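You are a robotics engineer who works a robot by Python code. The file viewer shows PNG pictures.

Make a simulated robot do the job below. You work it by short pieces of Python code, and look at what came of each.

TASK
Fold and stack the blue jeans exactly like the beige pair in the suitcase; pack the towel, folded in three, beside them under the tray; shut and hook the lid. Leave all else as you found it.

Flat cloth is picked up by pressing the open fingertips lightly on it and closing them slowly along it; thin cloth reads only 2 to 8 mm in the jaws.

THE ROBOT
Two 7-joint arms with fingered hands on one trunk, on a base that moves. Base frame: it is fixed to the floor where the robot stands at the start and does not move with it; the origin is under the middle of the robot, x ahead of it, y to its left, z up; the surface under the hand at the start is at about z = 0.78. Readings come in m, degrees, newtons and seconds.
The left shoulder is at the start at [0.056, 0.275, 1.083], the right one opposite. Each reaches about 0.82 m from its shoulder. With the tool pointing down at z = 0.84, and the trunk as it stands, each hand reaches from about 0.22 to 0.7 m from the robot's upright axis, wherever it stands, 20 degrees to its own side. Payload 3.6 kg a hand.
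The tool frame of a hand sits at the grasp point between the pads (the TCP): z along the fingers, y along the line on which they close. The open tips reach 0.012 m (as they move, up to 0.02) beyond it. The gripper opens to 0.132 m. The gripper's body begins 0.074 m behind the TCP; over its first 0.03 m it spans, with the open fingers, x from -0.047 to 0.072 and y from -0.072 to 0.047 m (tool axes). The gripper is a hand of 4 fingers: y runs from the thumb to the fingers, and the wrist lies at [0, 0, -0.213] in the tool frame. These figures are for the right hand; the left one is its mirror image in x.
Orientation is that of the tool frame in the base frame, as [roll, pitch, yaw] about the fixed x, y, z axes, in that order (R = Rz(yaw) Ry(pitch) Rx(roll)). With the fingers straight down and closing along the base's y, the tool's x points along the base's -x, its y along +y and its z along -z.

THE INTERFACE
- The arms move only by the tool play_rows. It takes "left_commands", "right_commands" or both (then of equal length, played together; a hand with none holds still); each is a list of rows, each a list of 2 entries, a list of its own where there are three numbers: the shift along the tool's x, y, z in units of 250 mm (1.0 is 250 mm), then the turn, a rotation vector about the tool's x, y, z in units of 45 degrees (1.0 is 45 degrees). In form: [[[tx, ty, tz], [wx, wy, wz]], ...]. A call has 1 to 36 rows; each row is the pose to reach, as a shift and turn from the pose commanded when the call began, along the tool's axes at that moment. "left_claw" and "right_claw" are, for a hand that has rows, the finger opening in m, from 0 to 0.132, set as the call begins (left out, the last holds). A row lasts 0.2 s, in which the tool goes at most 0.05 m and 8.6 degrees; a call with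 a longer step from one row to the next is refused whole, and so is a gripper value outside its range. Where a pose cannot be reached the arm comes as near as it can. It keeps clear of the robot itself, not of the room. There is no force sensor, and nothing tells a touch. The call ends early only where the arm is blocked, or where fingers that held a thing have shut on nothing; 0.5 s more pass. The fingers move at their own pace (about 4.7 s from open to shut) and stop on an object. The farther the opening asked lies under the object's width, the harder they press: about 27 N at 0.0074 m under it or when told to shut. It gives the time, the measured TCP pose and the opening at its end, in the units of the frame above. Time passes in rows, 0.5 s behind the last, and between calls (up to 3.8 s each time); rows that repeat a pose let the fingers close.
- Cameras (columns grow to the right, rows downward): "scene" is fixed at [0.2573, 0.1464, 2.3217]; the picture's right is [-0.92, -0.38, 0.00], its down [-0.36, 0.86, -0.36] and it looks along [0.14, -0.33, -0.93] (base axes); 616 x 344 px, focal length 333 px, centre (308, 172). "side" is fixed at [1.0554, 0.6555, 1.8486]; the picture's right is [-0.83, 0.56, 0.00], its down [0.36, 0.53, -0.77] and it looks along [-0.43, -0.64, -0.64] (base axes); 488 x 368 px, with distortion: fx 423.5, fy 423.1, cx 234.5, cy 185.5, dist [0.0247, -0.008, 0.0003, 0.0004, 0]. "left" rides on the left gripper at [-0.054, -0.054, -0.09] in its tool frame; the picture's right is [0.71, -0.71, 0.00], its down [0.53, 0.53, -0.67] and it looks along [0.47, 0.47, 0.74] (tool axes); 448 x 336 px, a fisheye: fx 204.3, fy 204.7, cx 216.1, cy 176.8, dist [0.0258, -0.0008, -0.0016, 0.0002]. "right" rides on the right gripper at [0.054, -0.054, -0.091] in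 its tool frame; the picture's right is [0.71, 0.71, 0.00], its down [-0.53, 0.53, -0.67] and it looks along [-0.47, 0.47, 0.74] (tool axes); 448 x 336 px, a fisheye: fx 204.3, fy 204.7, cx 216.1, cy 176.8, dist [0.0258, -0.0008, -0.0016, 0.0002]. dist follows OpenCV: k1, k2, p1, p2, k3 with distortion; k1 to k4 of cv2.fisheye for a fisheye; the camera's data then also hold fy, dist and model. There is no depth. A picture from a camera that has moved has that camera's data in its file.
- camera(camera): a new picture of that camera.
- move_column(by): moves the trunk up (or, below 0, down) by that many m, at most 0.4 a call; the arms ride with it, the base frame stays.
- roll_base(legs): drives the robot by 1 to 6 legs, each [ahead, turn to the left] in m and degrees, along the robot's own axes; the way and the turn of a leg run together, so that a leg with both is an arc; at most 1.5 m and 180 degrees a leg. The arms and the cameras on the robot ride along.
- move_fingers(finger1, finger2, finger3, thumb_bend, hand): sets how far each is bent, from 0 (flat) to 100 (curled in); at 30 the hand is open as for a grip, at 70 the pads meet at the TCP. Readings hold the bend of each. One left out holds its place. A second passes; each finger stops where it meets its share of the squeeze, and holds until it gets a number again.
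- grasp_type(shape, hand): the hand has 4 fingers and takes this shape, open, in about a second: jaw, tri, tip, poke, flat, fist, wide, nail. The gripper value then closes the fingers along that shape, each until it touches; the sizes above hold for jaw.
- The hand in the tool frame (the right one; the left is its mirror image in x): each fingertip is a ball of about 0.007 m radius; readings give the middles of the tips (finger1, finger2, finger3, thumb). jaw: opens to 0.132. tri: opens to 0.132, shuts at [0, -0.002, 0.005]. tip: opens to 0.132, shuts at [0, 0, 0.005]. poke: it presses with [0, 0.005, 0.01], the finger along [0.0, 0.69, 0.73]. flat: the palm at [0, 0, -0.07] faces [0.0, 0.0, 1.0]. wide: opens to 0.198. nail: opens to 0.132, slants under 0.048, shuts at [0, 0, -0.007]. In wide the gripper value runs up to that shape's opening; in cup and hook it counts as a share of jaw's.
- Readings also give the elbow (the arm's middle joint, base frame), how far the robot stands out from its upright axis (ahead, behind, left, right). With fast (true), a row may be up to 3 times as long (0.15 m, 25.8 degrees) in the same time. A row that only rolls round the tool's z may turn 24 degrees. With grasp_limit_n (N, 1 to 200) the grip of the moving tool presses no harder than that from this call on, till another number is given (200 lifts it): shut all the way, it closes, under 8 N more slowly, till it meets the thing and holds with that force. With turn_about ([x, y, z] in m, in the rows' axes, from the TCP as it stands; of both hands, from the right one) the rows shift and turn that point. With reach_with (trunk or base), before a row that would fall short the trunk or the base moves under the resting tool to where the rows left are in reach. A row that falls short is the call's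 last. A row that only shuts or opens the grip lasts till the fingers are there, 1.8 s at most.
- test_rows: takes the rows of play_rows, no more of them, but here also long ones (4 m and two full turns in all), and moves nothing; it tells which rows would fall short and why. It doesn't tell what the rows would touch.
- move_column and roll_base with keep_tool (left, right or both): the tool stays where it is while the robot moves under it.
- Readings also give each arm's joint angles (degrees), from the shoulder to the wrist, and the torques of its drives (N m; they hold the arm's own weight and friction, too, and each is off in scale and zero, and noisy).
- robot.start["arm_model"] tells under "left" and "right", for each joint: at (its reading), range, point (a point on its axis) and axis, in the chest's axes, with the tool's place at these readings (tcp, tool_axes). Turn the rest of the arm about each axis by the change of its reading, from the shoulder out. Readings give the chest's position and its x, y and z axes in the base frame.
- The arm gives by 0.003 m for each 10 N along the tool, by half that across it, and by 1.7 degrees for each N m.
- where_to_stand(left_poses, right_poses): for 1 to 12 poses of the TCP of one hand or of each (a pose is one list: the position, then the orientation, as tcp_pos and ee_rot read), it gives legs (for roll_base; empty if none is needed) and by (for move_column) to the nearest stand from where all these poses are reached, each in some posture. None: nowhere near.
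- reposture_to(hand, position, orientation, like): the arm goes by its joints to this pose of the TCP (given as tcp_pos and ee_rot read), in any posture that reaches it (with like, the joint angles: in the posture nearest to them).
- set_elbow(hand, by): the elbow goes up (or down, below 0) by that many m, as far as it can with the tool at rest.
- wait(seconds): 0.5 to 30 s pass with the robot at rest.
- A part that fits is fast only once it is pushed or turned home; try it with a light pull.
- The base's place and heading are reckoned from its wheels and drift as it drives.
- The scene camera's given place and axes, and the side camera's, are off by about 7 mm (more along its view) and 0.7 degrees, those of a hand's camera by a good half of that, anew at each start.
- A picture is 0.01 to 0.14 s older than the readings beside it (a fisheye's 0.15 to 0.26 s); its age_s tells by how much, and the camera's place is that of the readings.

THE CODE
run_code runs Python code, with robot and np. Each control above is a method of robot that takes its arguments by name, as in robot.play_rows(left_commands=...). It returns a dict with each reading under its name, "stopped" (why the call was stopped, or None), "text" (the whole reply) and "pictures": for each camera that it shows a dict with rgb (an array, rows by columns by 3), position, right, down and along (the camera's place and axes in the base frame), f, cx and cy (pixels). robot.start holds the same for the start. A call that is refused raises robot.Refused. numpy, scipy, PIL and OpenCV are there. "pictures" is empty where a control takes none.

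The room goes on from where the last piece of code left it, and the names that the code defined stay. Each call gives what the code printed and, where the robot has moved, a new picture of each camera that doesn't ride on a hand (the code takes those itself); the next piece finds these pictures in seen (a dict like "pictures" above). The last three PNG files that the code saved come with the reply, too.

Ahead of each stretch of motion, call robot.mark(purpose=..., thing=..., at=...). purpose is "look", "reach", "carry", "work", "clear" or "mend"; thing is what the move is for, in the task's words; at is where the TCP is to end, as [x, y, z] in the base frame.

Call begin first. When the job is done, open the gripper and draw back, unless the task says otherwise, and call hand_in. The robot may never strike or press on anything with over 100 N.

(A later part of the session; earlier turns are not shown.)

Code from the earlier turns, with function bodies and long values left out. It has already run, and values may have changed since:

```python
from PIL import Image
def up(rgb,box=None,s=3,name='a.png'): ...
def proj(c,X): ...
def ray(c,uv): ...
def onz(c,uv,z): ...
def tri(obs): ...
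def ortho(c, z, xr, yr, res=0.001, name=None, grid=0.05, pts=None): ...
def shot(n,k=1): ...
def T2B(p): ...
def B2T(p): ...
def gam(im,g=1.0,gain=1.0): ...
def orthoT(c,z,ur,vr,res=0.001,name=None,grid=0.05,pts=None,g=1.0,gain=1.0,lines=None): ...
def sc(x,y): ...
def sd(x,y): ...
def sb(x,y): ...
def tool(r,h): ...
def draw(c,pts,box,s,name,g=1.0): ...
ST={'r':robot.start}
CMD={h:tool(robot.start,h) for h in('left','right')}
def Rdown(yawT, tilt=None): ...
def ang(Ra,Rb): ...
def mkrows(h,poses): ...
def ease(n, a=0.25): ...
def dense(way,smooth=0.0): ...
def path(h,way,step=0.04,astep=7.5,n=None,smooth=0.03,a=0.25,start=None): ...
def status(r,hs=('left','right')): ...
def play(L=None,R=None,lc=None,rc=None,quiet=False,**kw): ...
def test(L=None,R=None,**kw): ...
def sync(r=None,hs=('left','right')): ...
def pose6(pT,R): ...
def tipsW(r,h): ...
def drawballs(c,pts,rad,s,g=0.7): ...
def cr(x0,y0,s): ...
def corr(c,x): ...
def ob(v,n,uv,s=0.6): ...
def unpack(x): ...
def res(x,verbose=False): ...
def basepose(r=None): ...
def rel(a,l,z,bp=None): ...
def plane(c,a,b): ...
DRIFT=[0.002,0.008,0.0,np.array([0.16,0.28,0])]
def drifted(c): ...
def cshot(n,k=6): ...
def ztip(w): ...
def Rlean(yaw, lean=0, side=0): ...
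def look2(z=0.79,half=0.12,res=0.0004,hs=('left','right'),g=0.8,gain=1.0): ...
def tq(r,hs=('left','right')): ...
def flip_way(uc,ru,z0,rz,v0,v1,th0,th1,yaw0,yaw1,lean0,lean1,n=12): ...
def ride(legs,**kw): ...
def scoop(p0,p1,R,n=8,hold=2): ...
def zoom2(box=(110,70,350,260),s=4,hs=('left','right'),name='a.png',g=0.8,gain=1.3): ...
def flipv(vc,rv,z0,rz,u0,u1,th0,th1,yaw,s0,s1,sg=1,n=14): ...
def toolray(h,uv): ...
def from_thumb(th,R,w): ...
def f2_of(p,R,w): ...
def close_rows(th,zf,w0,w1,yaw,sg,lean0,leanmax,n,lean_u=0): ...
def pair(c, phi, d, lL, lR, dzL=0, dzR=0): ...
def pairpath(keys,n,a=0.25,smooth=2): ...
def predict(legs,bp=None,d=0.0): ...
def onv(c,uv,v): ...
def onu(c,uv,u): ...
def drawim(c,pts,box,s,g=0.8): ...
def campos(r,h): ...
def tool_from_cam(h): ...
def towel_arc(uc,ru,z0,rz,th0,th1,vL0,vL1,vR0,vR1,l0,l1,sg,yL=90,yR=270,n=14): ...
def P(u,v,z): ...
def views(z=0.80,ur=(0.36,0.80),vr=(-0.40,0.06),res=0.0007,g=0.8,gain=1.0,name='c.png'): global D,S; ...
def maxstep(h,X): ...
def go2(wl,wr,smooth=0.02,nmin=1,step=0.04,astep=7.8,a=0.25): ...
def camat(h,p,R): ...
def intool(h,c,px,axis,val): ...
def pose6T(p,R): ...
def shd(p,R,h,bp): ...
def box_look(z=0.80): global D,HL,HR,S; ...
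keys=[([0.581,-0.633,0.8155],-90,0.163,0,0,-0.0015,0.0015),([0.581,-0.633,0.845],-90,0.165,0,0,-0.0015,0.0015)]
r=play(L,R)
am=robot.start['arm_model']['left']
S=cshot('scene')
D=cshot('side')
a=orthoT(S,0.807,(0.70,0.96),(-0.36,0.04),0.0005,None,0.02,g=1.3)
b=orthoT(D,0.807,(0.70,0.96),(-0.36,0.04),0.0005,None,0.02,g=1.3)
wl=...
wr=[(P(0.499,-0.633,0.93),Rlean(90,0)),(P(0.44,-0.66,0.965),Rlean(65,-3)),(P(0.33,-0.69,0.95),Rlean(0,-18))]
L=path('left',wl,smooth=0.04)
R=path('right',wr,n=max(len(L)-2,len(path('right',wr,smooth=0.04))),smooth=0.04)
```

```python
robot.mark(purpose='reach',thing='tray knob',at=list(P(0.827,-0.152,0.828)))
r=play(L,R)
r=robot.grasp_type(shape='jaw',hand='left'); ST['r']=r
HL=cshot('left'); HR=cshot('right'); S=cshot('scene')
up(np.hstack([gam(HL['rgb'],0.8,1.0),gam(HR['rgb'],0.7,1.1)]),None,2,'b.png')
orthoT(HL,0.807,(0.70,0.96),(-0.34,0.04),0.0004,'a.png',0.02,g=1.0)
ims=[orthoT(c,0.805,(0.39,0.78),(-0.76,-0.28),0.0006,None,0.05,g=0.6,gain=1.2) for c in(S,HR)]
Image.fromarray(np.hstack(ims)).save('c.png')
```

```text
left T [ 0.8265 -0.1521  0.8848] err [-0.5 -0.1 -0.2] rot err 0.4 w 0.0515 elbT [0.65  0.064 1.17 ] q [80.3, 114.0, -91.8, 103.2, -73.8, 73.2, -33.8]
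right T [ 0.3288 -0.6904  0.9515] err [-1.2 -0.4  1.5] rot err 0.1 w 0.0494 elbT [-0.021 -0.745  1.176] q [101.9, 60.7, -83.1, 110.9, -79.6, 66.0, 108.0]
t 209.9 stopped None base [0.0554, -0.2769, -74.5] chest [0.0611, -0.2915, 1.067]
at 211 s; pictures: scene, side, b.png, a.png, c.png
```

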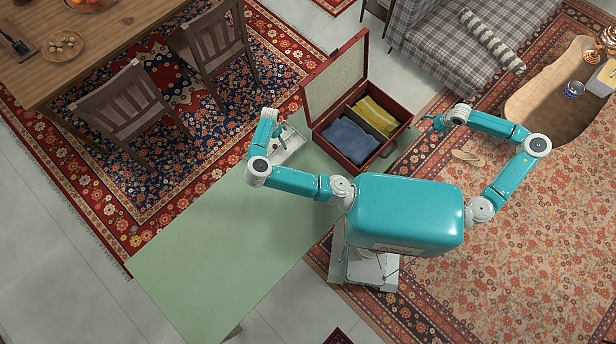

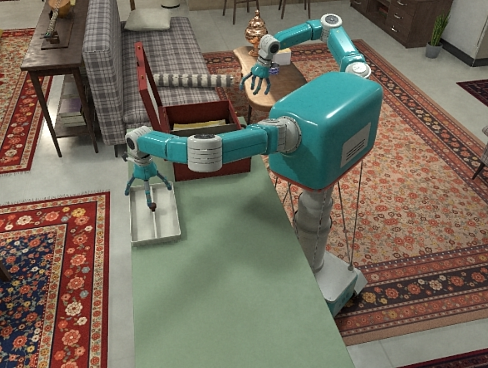

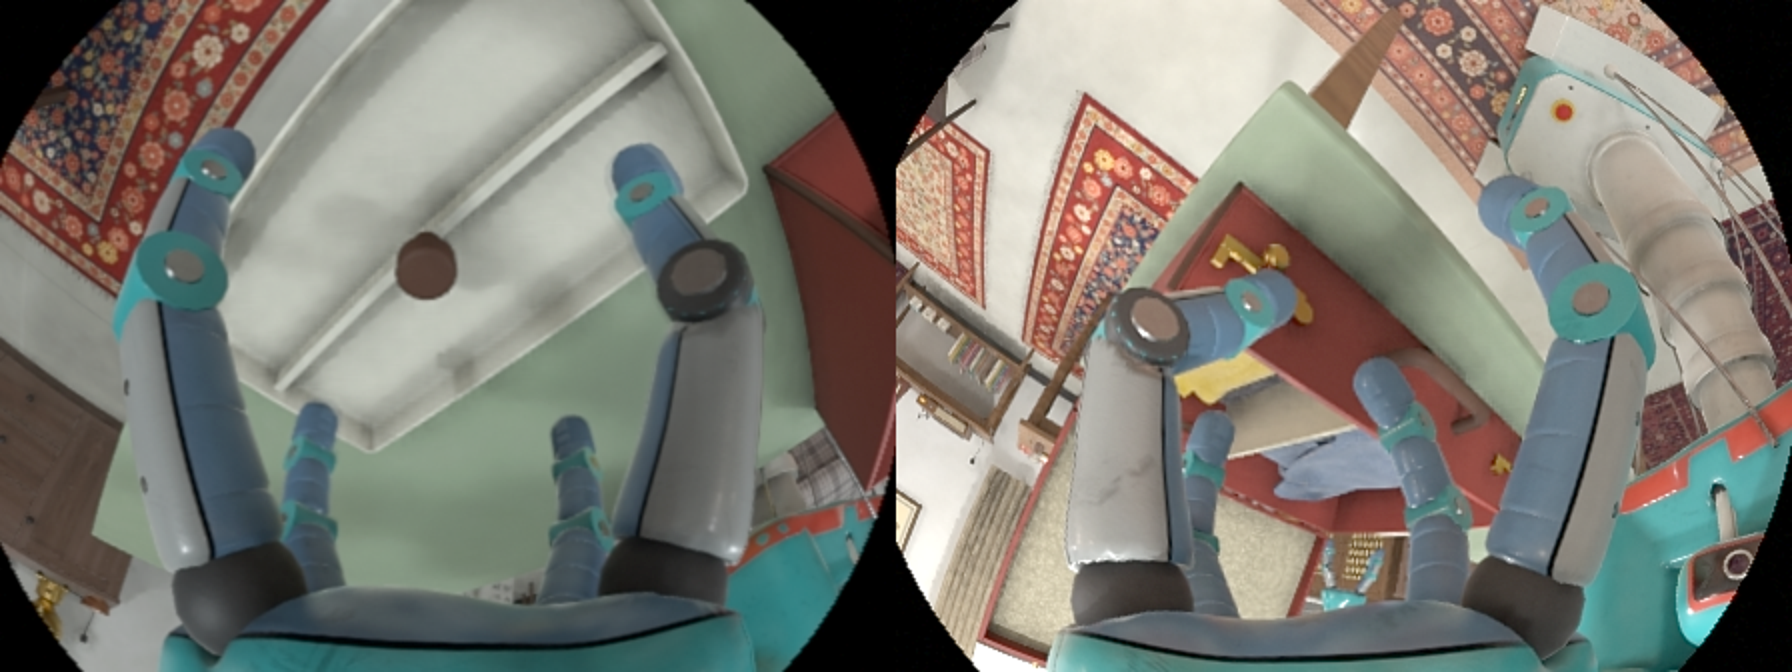

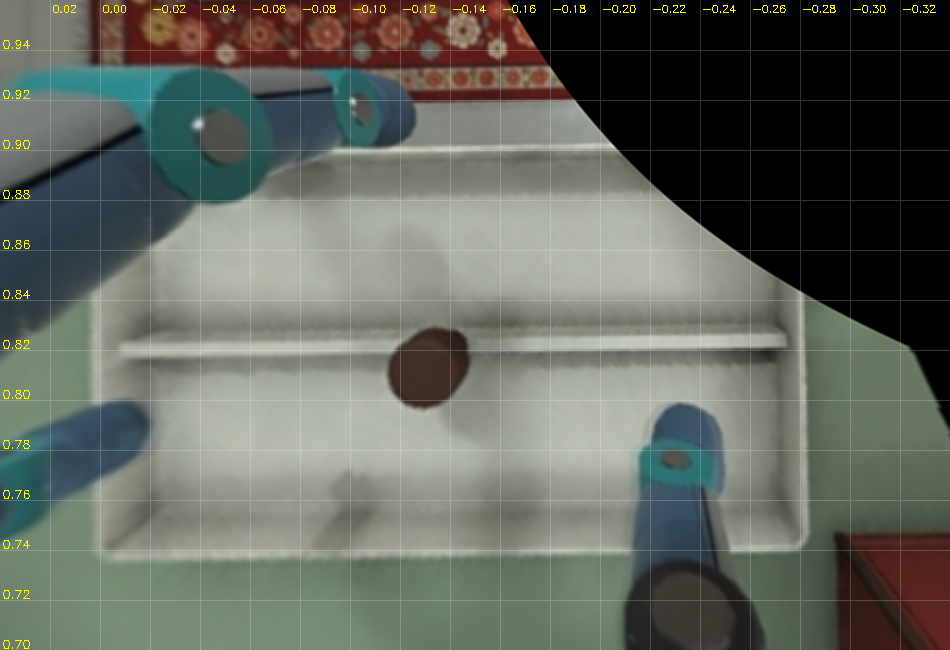

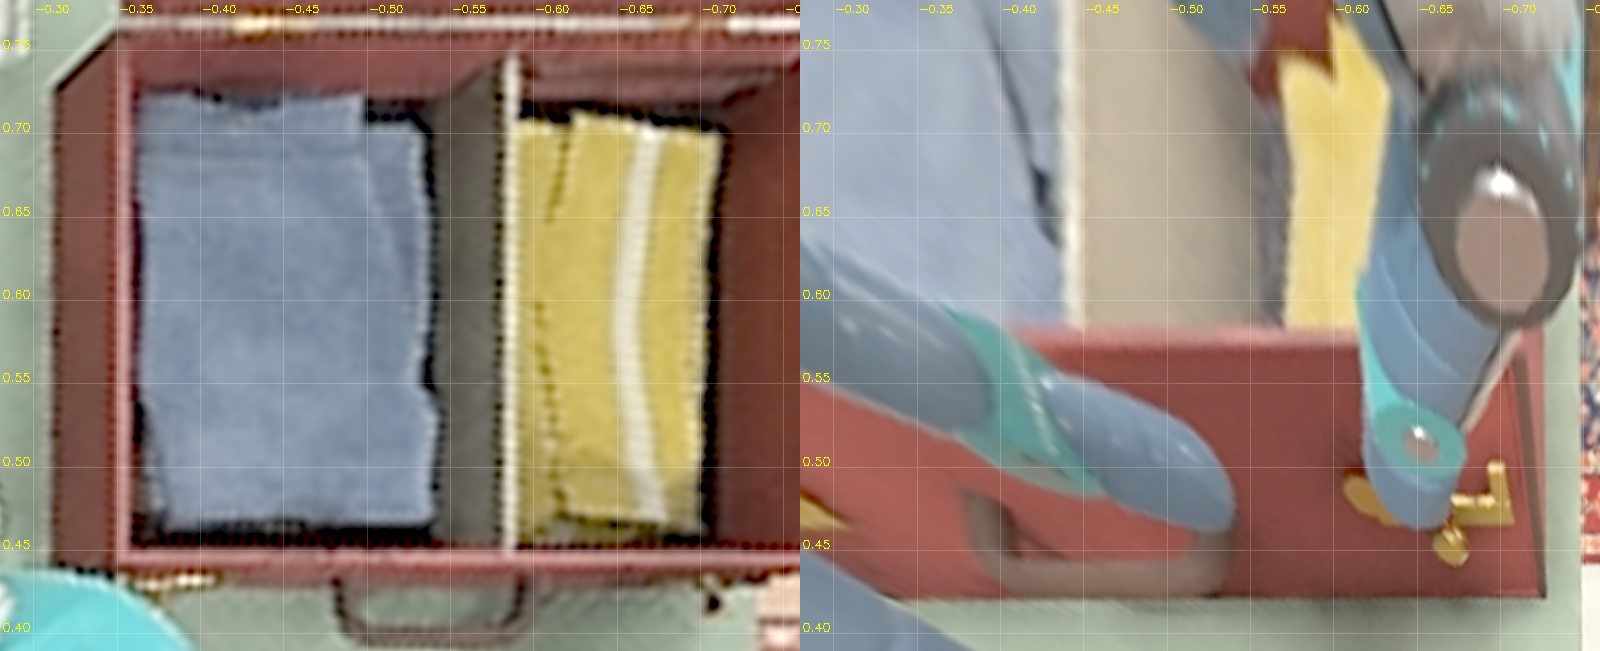

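```python
HL_a=HL
Rk=Rlean(0.8,0)
L=path('left',[(P(0.8205,-0.140,0.858),Rk),(P(0.8205,-0.140,0.8272),Rk)],n=15,smooth=0.015,a=0.3)
L=L+[L[-1]]*6
r=play(L,None,lc=0.0); tq(r)
HL=cshot('left'); HL_b=HL
up(gam(HL['rgb'],0.9,1.0),None,3,'b.png')
orthoT(HL,0.807,(0.70,0.96),(-0.34,0.04),0.0004,'a.png',0.02,g=1.0)
```

```text
left T [ 0.8195 -0.1405  0.8273] err [-1.  -0.5  0.1] rot err 0.5 w 0.0075 elbT [0.654 0.062 1.165] q [74.2, 112.8, -96.4, 105.2, -75.9, 61.8, -32.9]
t 215.5 stopped None base [0.0554, -0.2769, -74.5] chest [0.061, -0.2915, 1.0671]
left tq [6.19, 4.61, 5.37, -0.53, -0.03, 0.27, 0.16] tips [[-0.0111, 0.0002, 0.0049], [0.0004, 0.0097, 0.0051], [0.0078, -0.0004, 0.0044], [-0.0004, -0.0109, 0.0046]] bend [68.0, 68.0, 69.0, 67.0]
right tq [13.35, 2.92, 5.49, -1.67, -0.14, -0.22, 0.0] tips [[0.0603, 0.0001, 0.005], [-0.0007, 0.022, 0.0048], [-0.0577, -0.0005, 0.0052], [0.0001, -0.0209, 0.0043]] bend [37.0, 61.0, 39.0, 61.0]
at 216 s; pictures: scene, side, b.png, a.png
```

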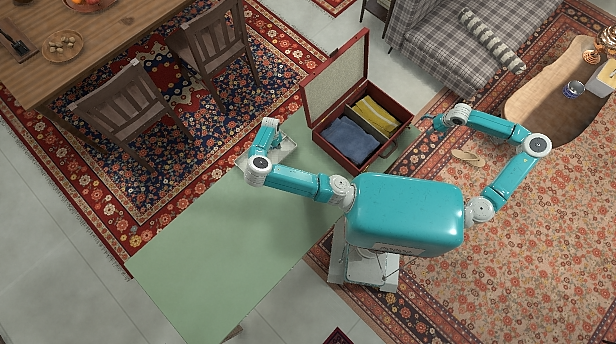

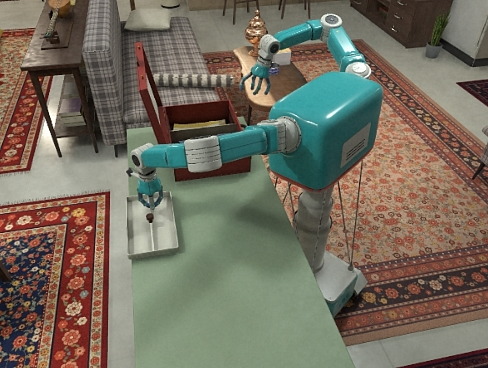

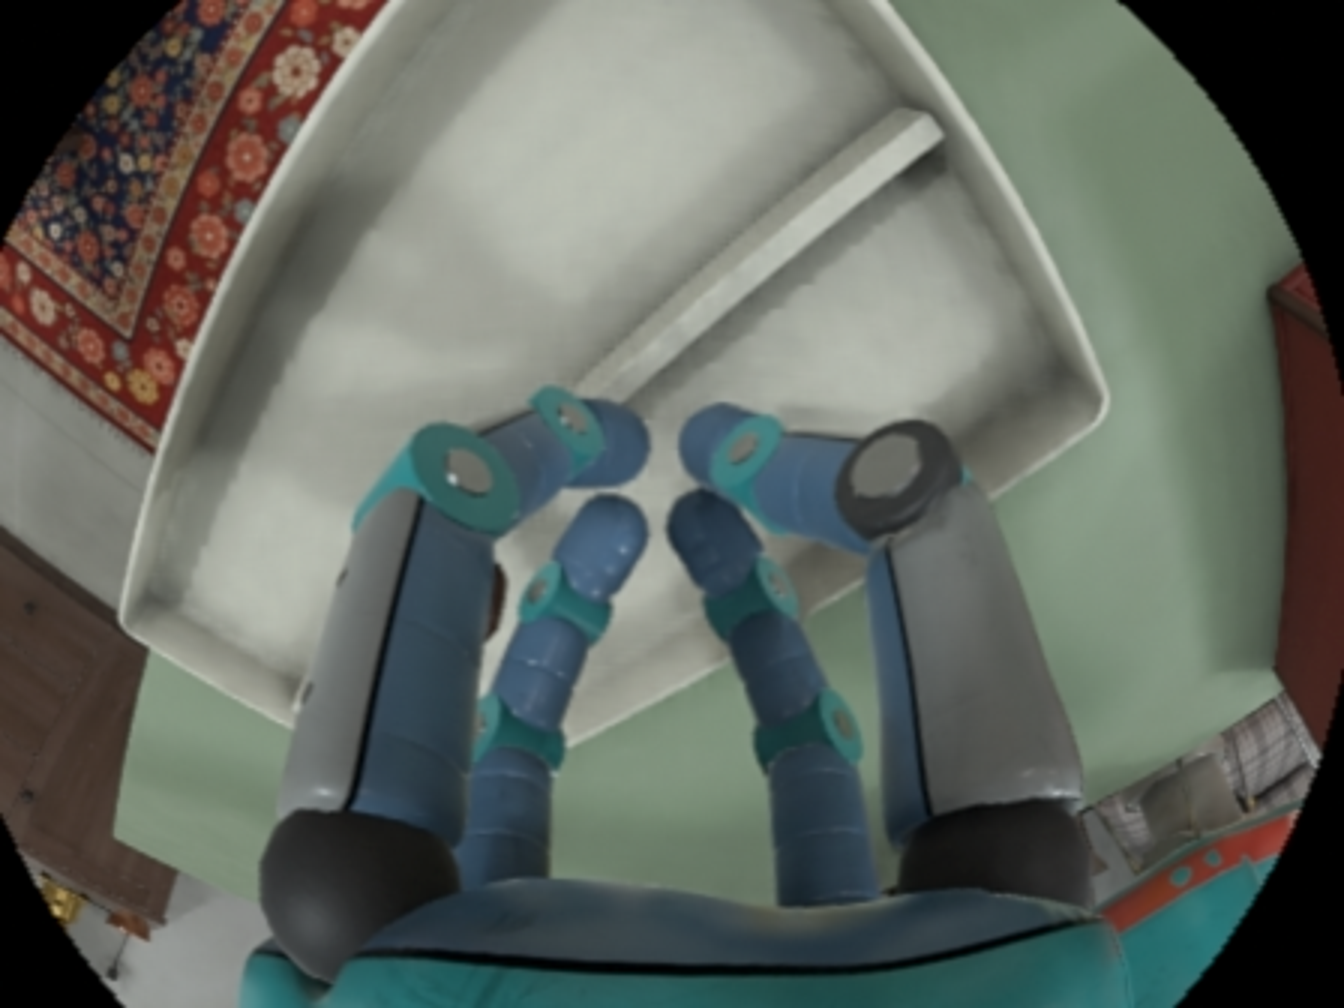

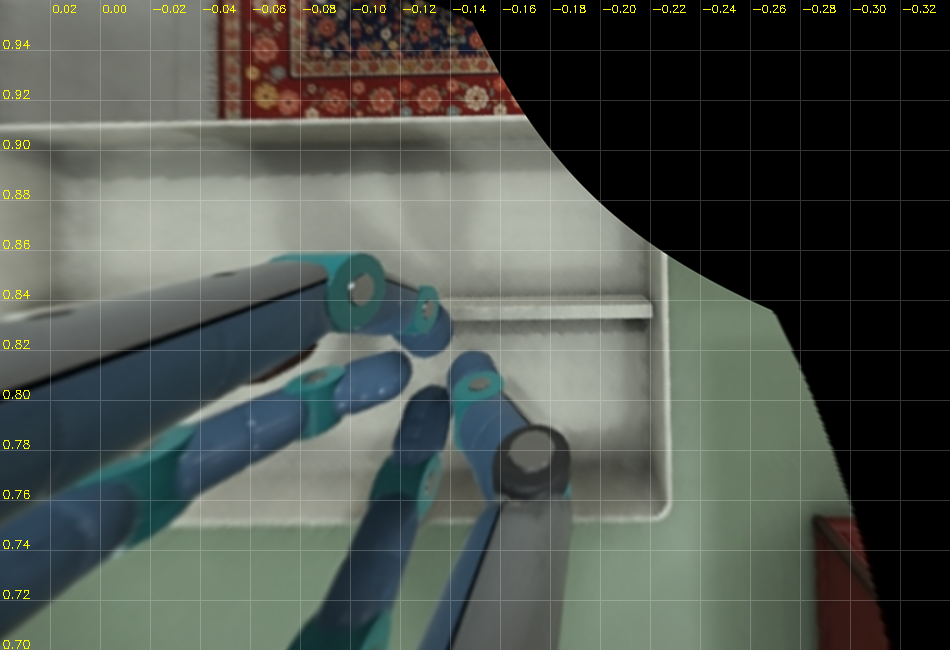

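```python
robot.mark(purpose='mend',thing='tray knob',at=list(P(0.831,-0.085,0.852)))
L=path('left',[(P(0.822,-0.135,0.853),Rk),(P(0.831,-0.085,0.853),Rk)],n=8,smooth=0.015)
r=play(L,None,lc=0.05); tq(r)
HL=cshot('left'); HL_c=HL
up(gam(HL['rgb'],0.7,1.0),(130,70,330,230),6,'b.png')
orthoT(HL,0.805,(0.70,0.96),(-0.28,0.10),0.0004,'a.png',0.02,g=1.0)
up(gam(HL_a['rgb'],0.5,1.0),(173,93,253,173),10,'c.png')
print(B2T(HL['position']),B2T(HL_a['position']))
```

```text
left T [ 0.8301 -0.0842  0.853 ] err [-0.9  0.8  0. ] rot err 0.6 w 0.0505 elbT [0.626 0.089 1.178] q [73.4, 120.2, -96.0, 102.7, -71.8, 64.3, -43.7]
t 217.7 stopped None base [0.0554, -0.2769, -74.5] chest [0.061, -0.2914, 1.0671]
left tq [4.58, 4.51, 5.7, -0.45, -0.03, 0.31, 0.2] tips [[-0.0308, 0.0009, 0.0057], [0.0002, 0.0327, 0.0049], [0.0317, 0.0002, 0.0046], [-0.0001, -0.0323, 0.0058]] bend [55.0, 55.0, 55.0, 55.0]
right tq [13.41, 3.03, 5.52, -1.6, -0.11, -0.2, 0.03] tips [[0.0603, 0.0001, 0.005], [-0.0007, 0.022, 0.0048], [-0.0577, -0.0005, 0.0052], [0.0001, -0.0209, 0.0043]] bend [37.0, 61.0, 39.0, 61.0]
[ 0.8826 -0.1297  0.941 ] [ 0.8786 -0.199   0.9727]
at 218 s; pictures: scene, side, b.png, a.png, c.png
```

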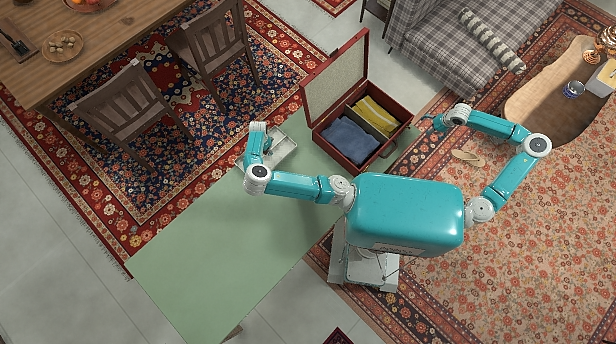

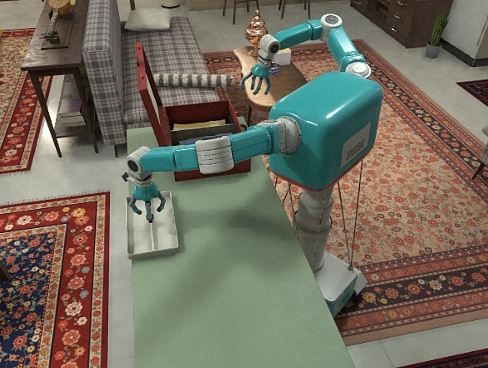

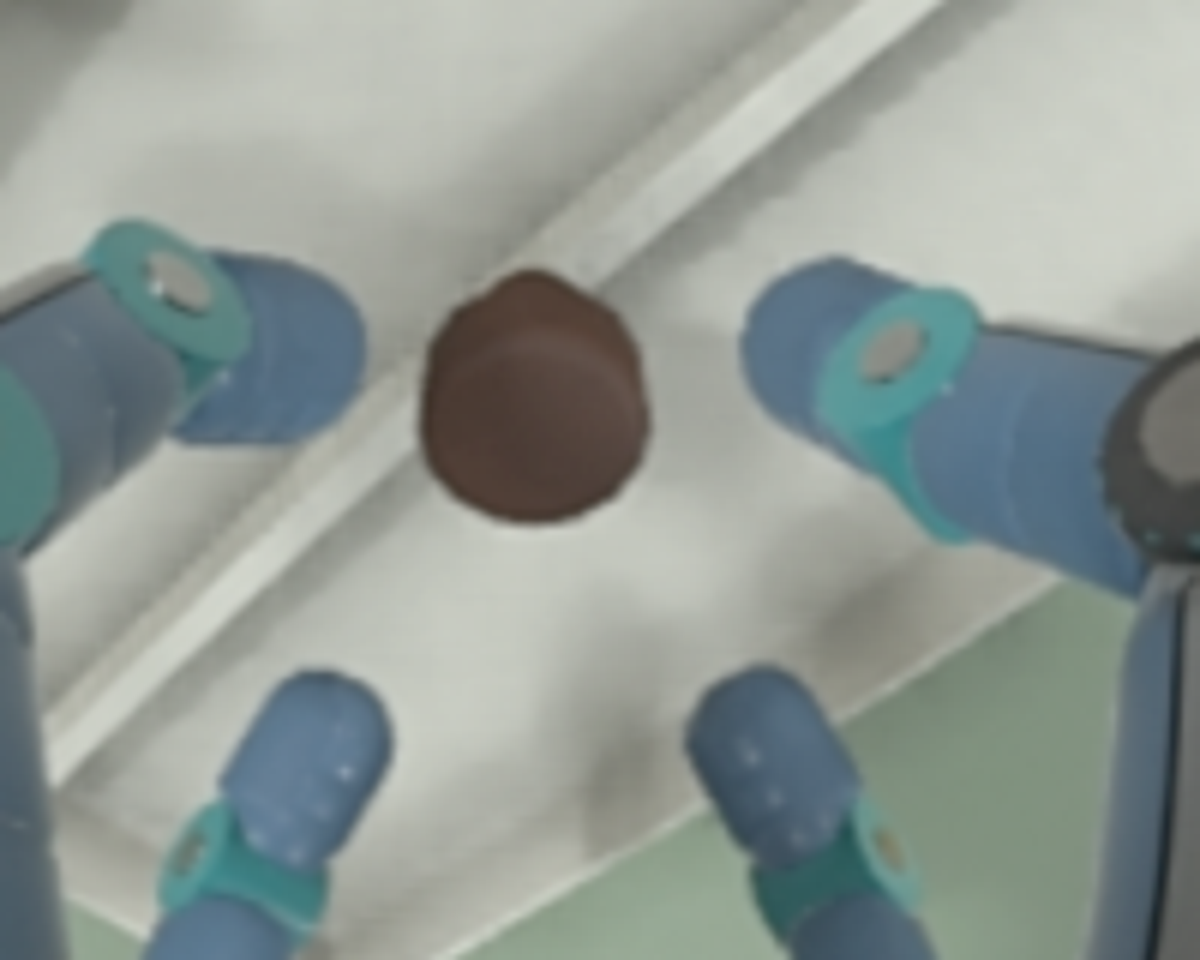

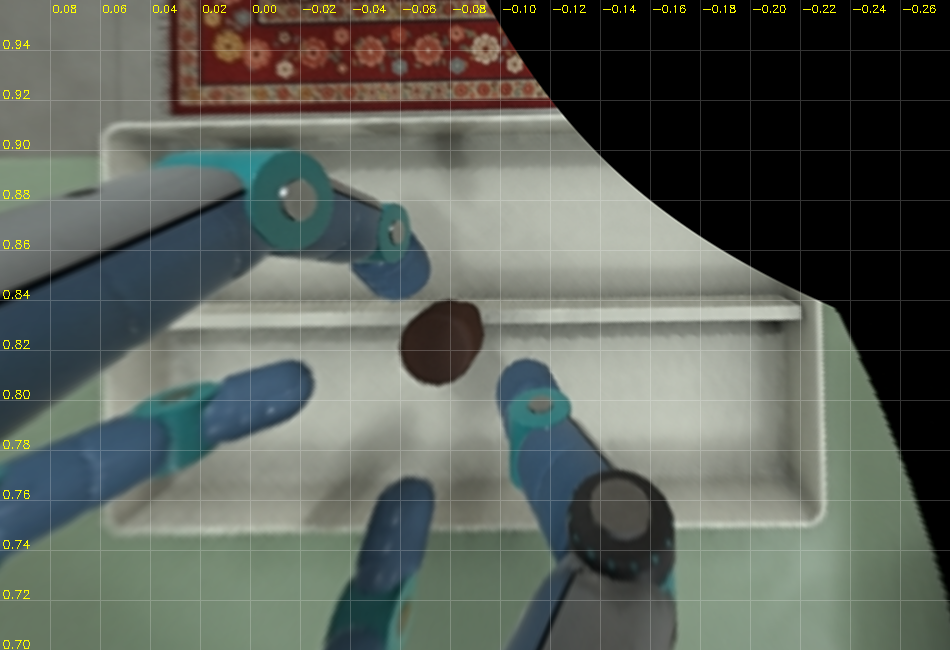

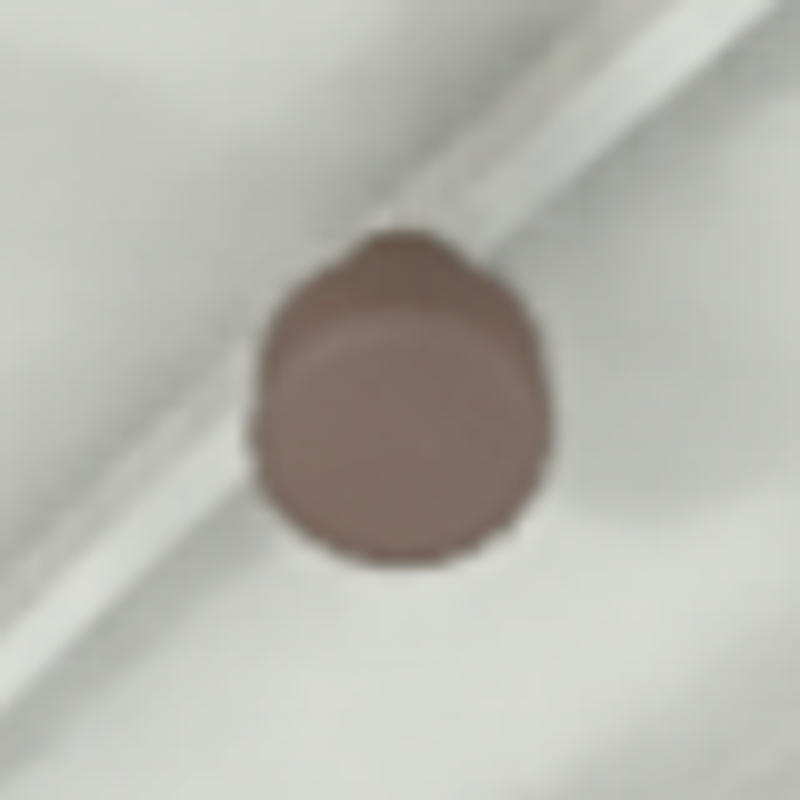

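```python
robot.mark(purpose='reach',thing='tray knob',at=list(P(0.831,-0.0852,0.816)))
Rk=Rlean(0.8,0)
L=path('left',[(P(0.8313,-0.0855,0.8158),Rk)],n=5)
r=play(L,None)
r=play([CMD['left']]*8,None,lc=0.0,grasp_limit_n=14); tq(r)
HL=cshot('left'); HL_d=HL
up(gam(HL['rgb'],0.7,1.0),(130,70,330,230),6,'b.png')
orthoT(HL,0.805,(0.70,0.96),(-0.28,0.10),0.0004,'a.png',0.02,g=1.0)
```

```text
left T [ 0.8302 -0.0854  0.8152] err [-1.1  0.1 -0.6] rot err 0.4 w 0.0505 elbT [0.639 0.078 1.171] q [70.1, 116.8, -99.0, 102.3, -73.1, 57.5, -42.4]
t 219.2 stopped None base [0.0554, -0.2769, -74.5] chest [0.061, -0.2914, 1.0671]
left T [ 0.8308 -0.0857  0.8152] err [-0.5 -0.2 -0.6] rot err 0.3 w 0.0159 elbT [0.639 0.078 1.171] q [70.1, 116.7, -98.9, 102.2, -73.1, 57.7, -42.4]
t 222.5 stopped None base [0.0554, -0.2769, -74.5] chest [0.0611, -0.2915, 1.067]
left tq [5.65, 5.63, 6.26, -0.24, 0.09, 0.18, 0.15] tips [[-0.0136, 0.0002, 0.003], [-0.0007, 0.0118, 0.0035], [0.0082, 0.0001, 0.0029], [-0.0003, -0.0091, 0.0026]] bend [67.0, 68.0, 70.0, 66.0]
right tq [13.29, 2.85, 5.38, -1.73, -0.11, -0.2, 0.01] tips [[0.0603, 0.0001, 0.005], [-0.0007, 0.022, 0.0048], [-0.0577, -0.0005, 0.0052], [0.0001, -0.0209, 0.0043]] bend [37.0, 61.0, 39.0, 61.0]
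at 223 s; pictures: scene, side, b.png, a.png
```

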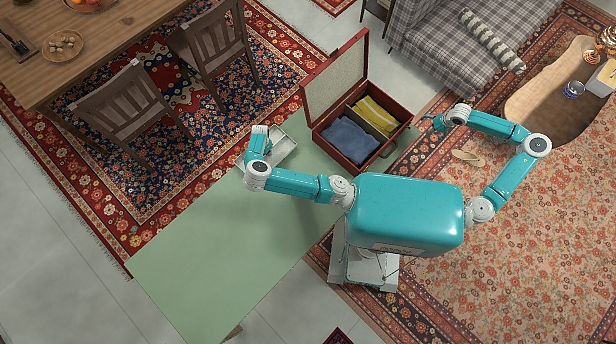

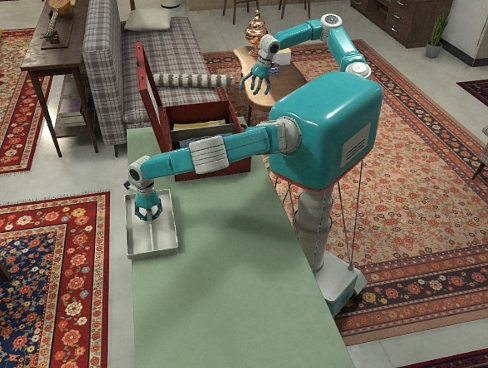

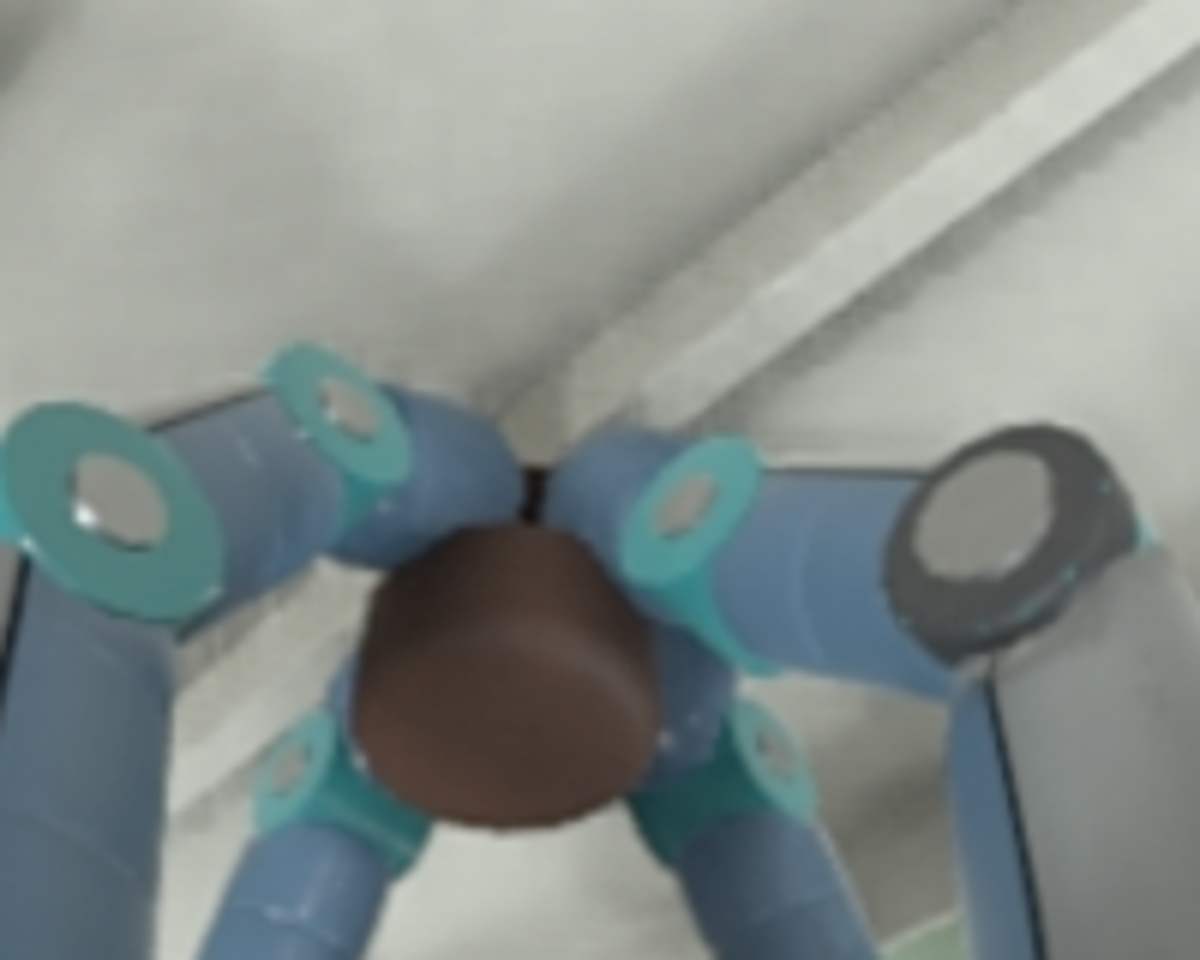

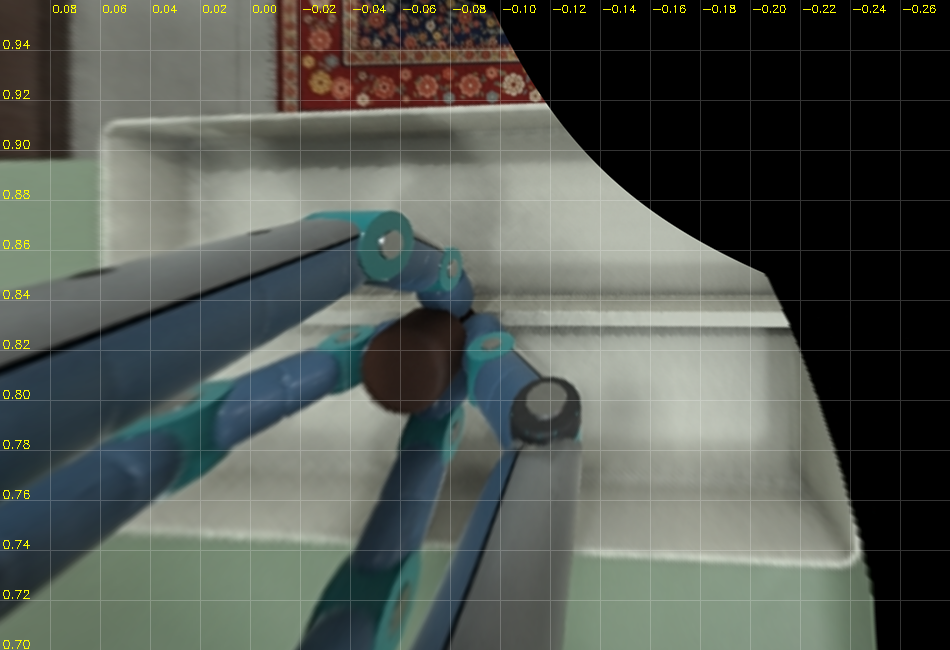

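```python
S=cshot('scene'); D=cshot('side')
ims=[orthoT(S,z,(-0.05,0.55),(-0.62,0.08),0.0012,None,0.05) for z in(1.22,0.95)]
Image.fromarray(np.hstack(ims)).save('c.png')
wl=[(P(0.829,-0.086,0.85),Rlean(0.8,0)),(P(0.76,-0.10,0.935),Rlean(0,0)),(P(0.655,-0.15,0.972),Rlean(-8,0)),(P(0.612,-0.30,0.975),Rlean(-22,0)),(P(0.56,-0.46,0.97),Rlean(-58,0)),(P(0.562,-0.60,0.96),Rlean(-86,0)),(P(0.578,-0.632,0.945),Rlean(-90,0))]
L=path('left',wl,smooth=0.04,step=0.034,astep=6.0,a=0.3); print(len(L),maxstep('left',L)); t=test(L,None)
bp=basepose(); hh=np.radians(bp[2])
for p,R in L:
    pts=np.array([B2T(p+R@np.array([x,y,0.028])) for x in np.linspace(-0.083,0.083,9) for y in np.linspace(-0.145,0.145,15)])
    m=pts[:,1]<-0.295; lid=pts[m,0].max() if m.any() else 0
    dx=pts[:,0]-bp[0]; dy=pts[:,1]-bp[1]; X=dx*np.cos(hh)+dy*np.sin(hh); Y=-dx*np.sin(hh)+dy*np.cos(hh)
    ch=np.hypot(np.maximum(X-0.16,0),np.maximum(np.abs(Y)-0.22,0)).min()
    rh=np.hypot(pts[:,0]-0.33,pts[:,1]+0.69).min()
    print(B2T(p).round(3),'maxu by lid %.3f chest %.3f righthand %.3f'%(lid,ch,rh))
```

```text
29 (np.float64(0.034), np.float64(5.9))
every row is in reach
left fingertips at the last pose, as now bent (base frame): [[0.301, -0.812, 0.943], [0.317, -0.804, 0.942], [0.308, -0.792, 0.943], [0.297, -0.796, 0.943]]
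[ 0.831 -0.086  0.826] maxu by lid 0.000 chest 0.325 righthand 0.621
[ 0.828 -0.086  0.84 ] maxu by lid 0.000 chest 0.322 righthand 0.619
[ 0.82  -0.088  0.856] maxu by lid 0.000 chest 0.314 righthand 0.612
[ 0.809 -0.09   0.875] maxu by lid 0.000 chest 0.302 righthand 0.603
[ 0.793 -0.093  0.895] maxu by lid 0.000 chest 0.286 righthand 0.590
[ 0.774 -0.098  0.917] maxu by lid 0.000 chest 0.266 righthand 0.575
[ 0.748 -0.107  0.936] maxu by lid 0.000 chest 0.238 righthand 0.552
[ 0.72  -0.119  0.949] maxu by lid 0.000 chest 0.205 righthand 0.524
[ 0.691 -0.133  0.959] maxu by lid 0.000 chest 0.173 righthand 0.497
[ 0.665 -0.152  0.968] maxu by lid 0.728 chest 0.144 righthand 0.468
[ 0.647 -0.18   0.972] maxu by lid 0.709 chest 0.126 righthand 0.436
[ 0.637 -0.212  0.973] maxu by lid 0.698 chest 0.119 righthand 0.406
[ 0.628 -0.244  0.974] maxu by lid 0.696 chest 0.115 righthand 0.375
[ 0.619 -0.276  0.974] maxu by lid 0.697 chest 0.114 righthand 0.345
[ 0.609 -0.308  0.974] maxu by lid 0.702 chest 0.116 righthand 0.318
[ 0.601 -0.335  0.974] maxu by lid 0.714 chest 0.120 righthand 0.298
[ 0.592 -0.361  0.973] maxu by lid 0.732 chest 0.128 righthand 0.275
[ 0.584 -0.388  0.972] maxu by lid 0.742 chest 0.139 righthand 0.250
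[ 0.575 -0.414  0.971] maxu by lid 0.738 chest 0.152 righthand 0.222
[ 0.567 -0.44   0.971] maxu by lid 0.733 chest 0.167 righthand 0.194
[ 0.562 -0.468  0.969] maxu by lid 0.729 chest 0.171 righthand 0.168
[ 0.561 -0.497  0.967] maxu by lid 0.727 chest 0.180 righthand 0.145
[ 0.561 -0.527  0.965] maxu by lid 0.725 chest 0.192 righthand 0.126
[ 0.561 -0.553  0.963] maxu by lid 0.722 chest 0.204 righthand 0.112
[ 0.562 -0.576  0.961] maxu by lid 0.718 chest 0.215 righthand 0.102
[ 0.565 -0.595  0.958] maxu by lid 0.717 chest 0.226 righthand 0.098
[ 0.568 -0.611  0.954] maxu by lid 0.717 chest 0.238 righthand 0.097
[ 0.574 -0.623  0.949] maxu by lid 0.720 chest 0.249 righthand 0.100
[ 0.578 -0.632  0.945] maxu by lid 0.723 chest 0.257 righthand 0.103
at 223 s; pictures: scene, side, c.png
```

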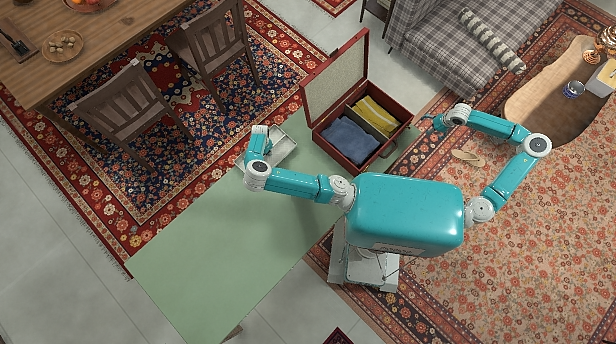

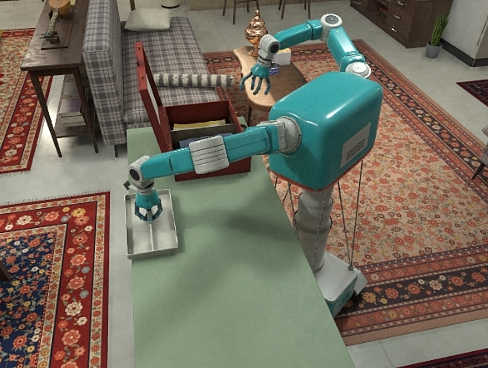

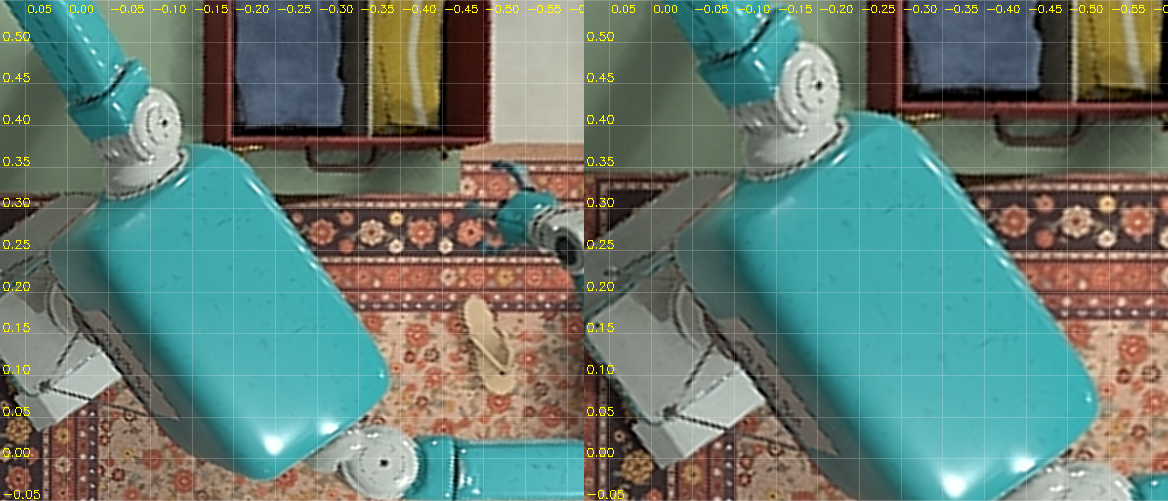

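```python
robot.mark(purpose='carry',thing='tray',at=list(P(0.58,-0.632,0.877)))
L=path('left',[(P(0.829,-0.086,0.85),Rlean(0.8,0)),(P(0.79,-0.092,0.905),Rlean(0,0))],n=7,smooth=0.03,a=0.35)
r=play(L,None); tq(r)
HL=cshot('left'); HL_e=HL
up(gam(HL['rgb'],0.9,1.0),None,3,'b.png')
orthoT(HL,0.905-0.007,(0.66,0.92),(-0.29,0.09),0.0004,'a.png',0.02,g=1.0)
```

```text
left T [ 0.7895 -0.0925  0.9044] err [-0.5 -0.5 -0.6] rot err 0.5 w 0.0155 elbT [0.595 0.114 1.184] q [80.6, 127.5, -92.2, 112.8, -73.4, 74.0, -37.7]
t 225.1 stopped None base [0.0554, -0.2769, -74.5] chest [0.0612, -0.2915, 1.0675]
left tq [3.02, 3.15, 6.46, 0.41, -0.04, 0.25, 0.16] tips [[-0.0136, 0.0002, 0.003], [-0.0007, 0.0118, 0.0035], [0.0082, 0.0001, 0.0029], [-0.0003, -0.0091, 0.0026]] bend [67.0, 68.0, 70.0, 66.0]
right tq [13.29, 3.12, 5.46, -1.52, -0.1, -0.22, 0.0] tips [[0.0603, 0.0001, 0.005], [-0.0007, 0.022, 0.0048], [-0.0577, -0.0005, 0.0052], [0.0001, -0.0209, 0.0043]] bend [37.0, 61.0, 39.0, 61.0]
at 225 s; pictures: scene, side, b.png, a.png
```

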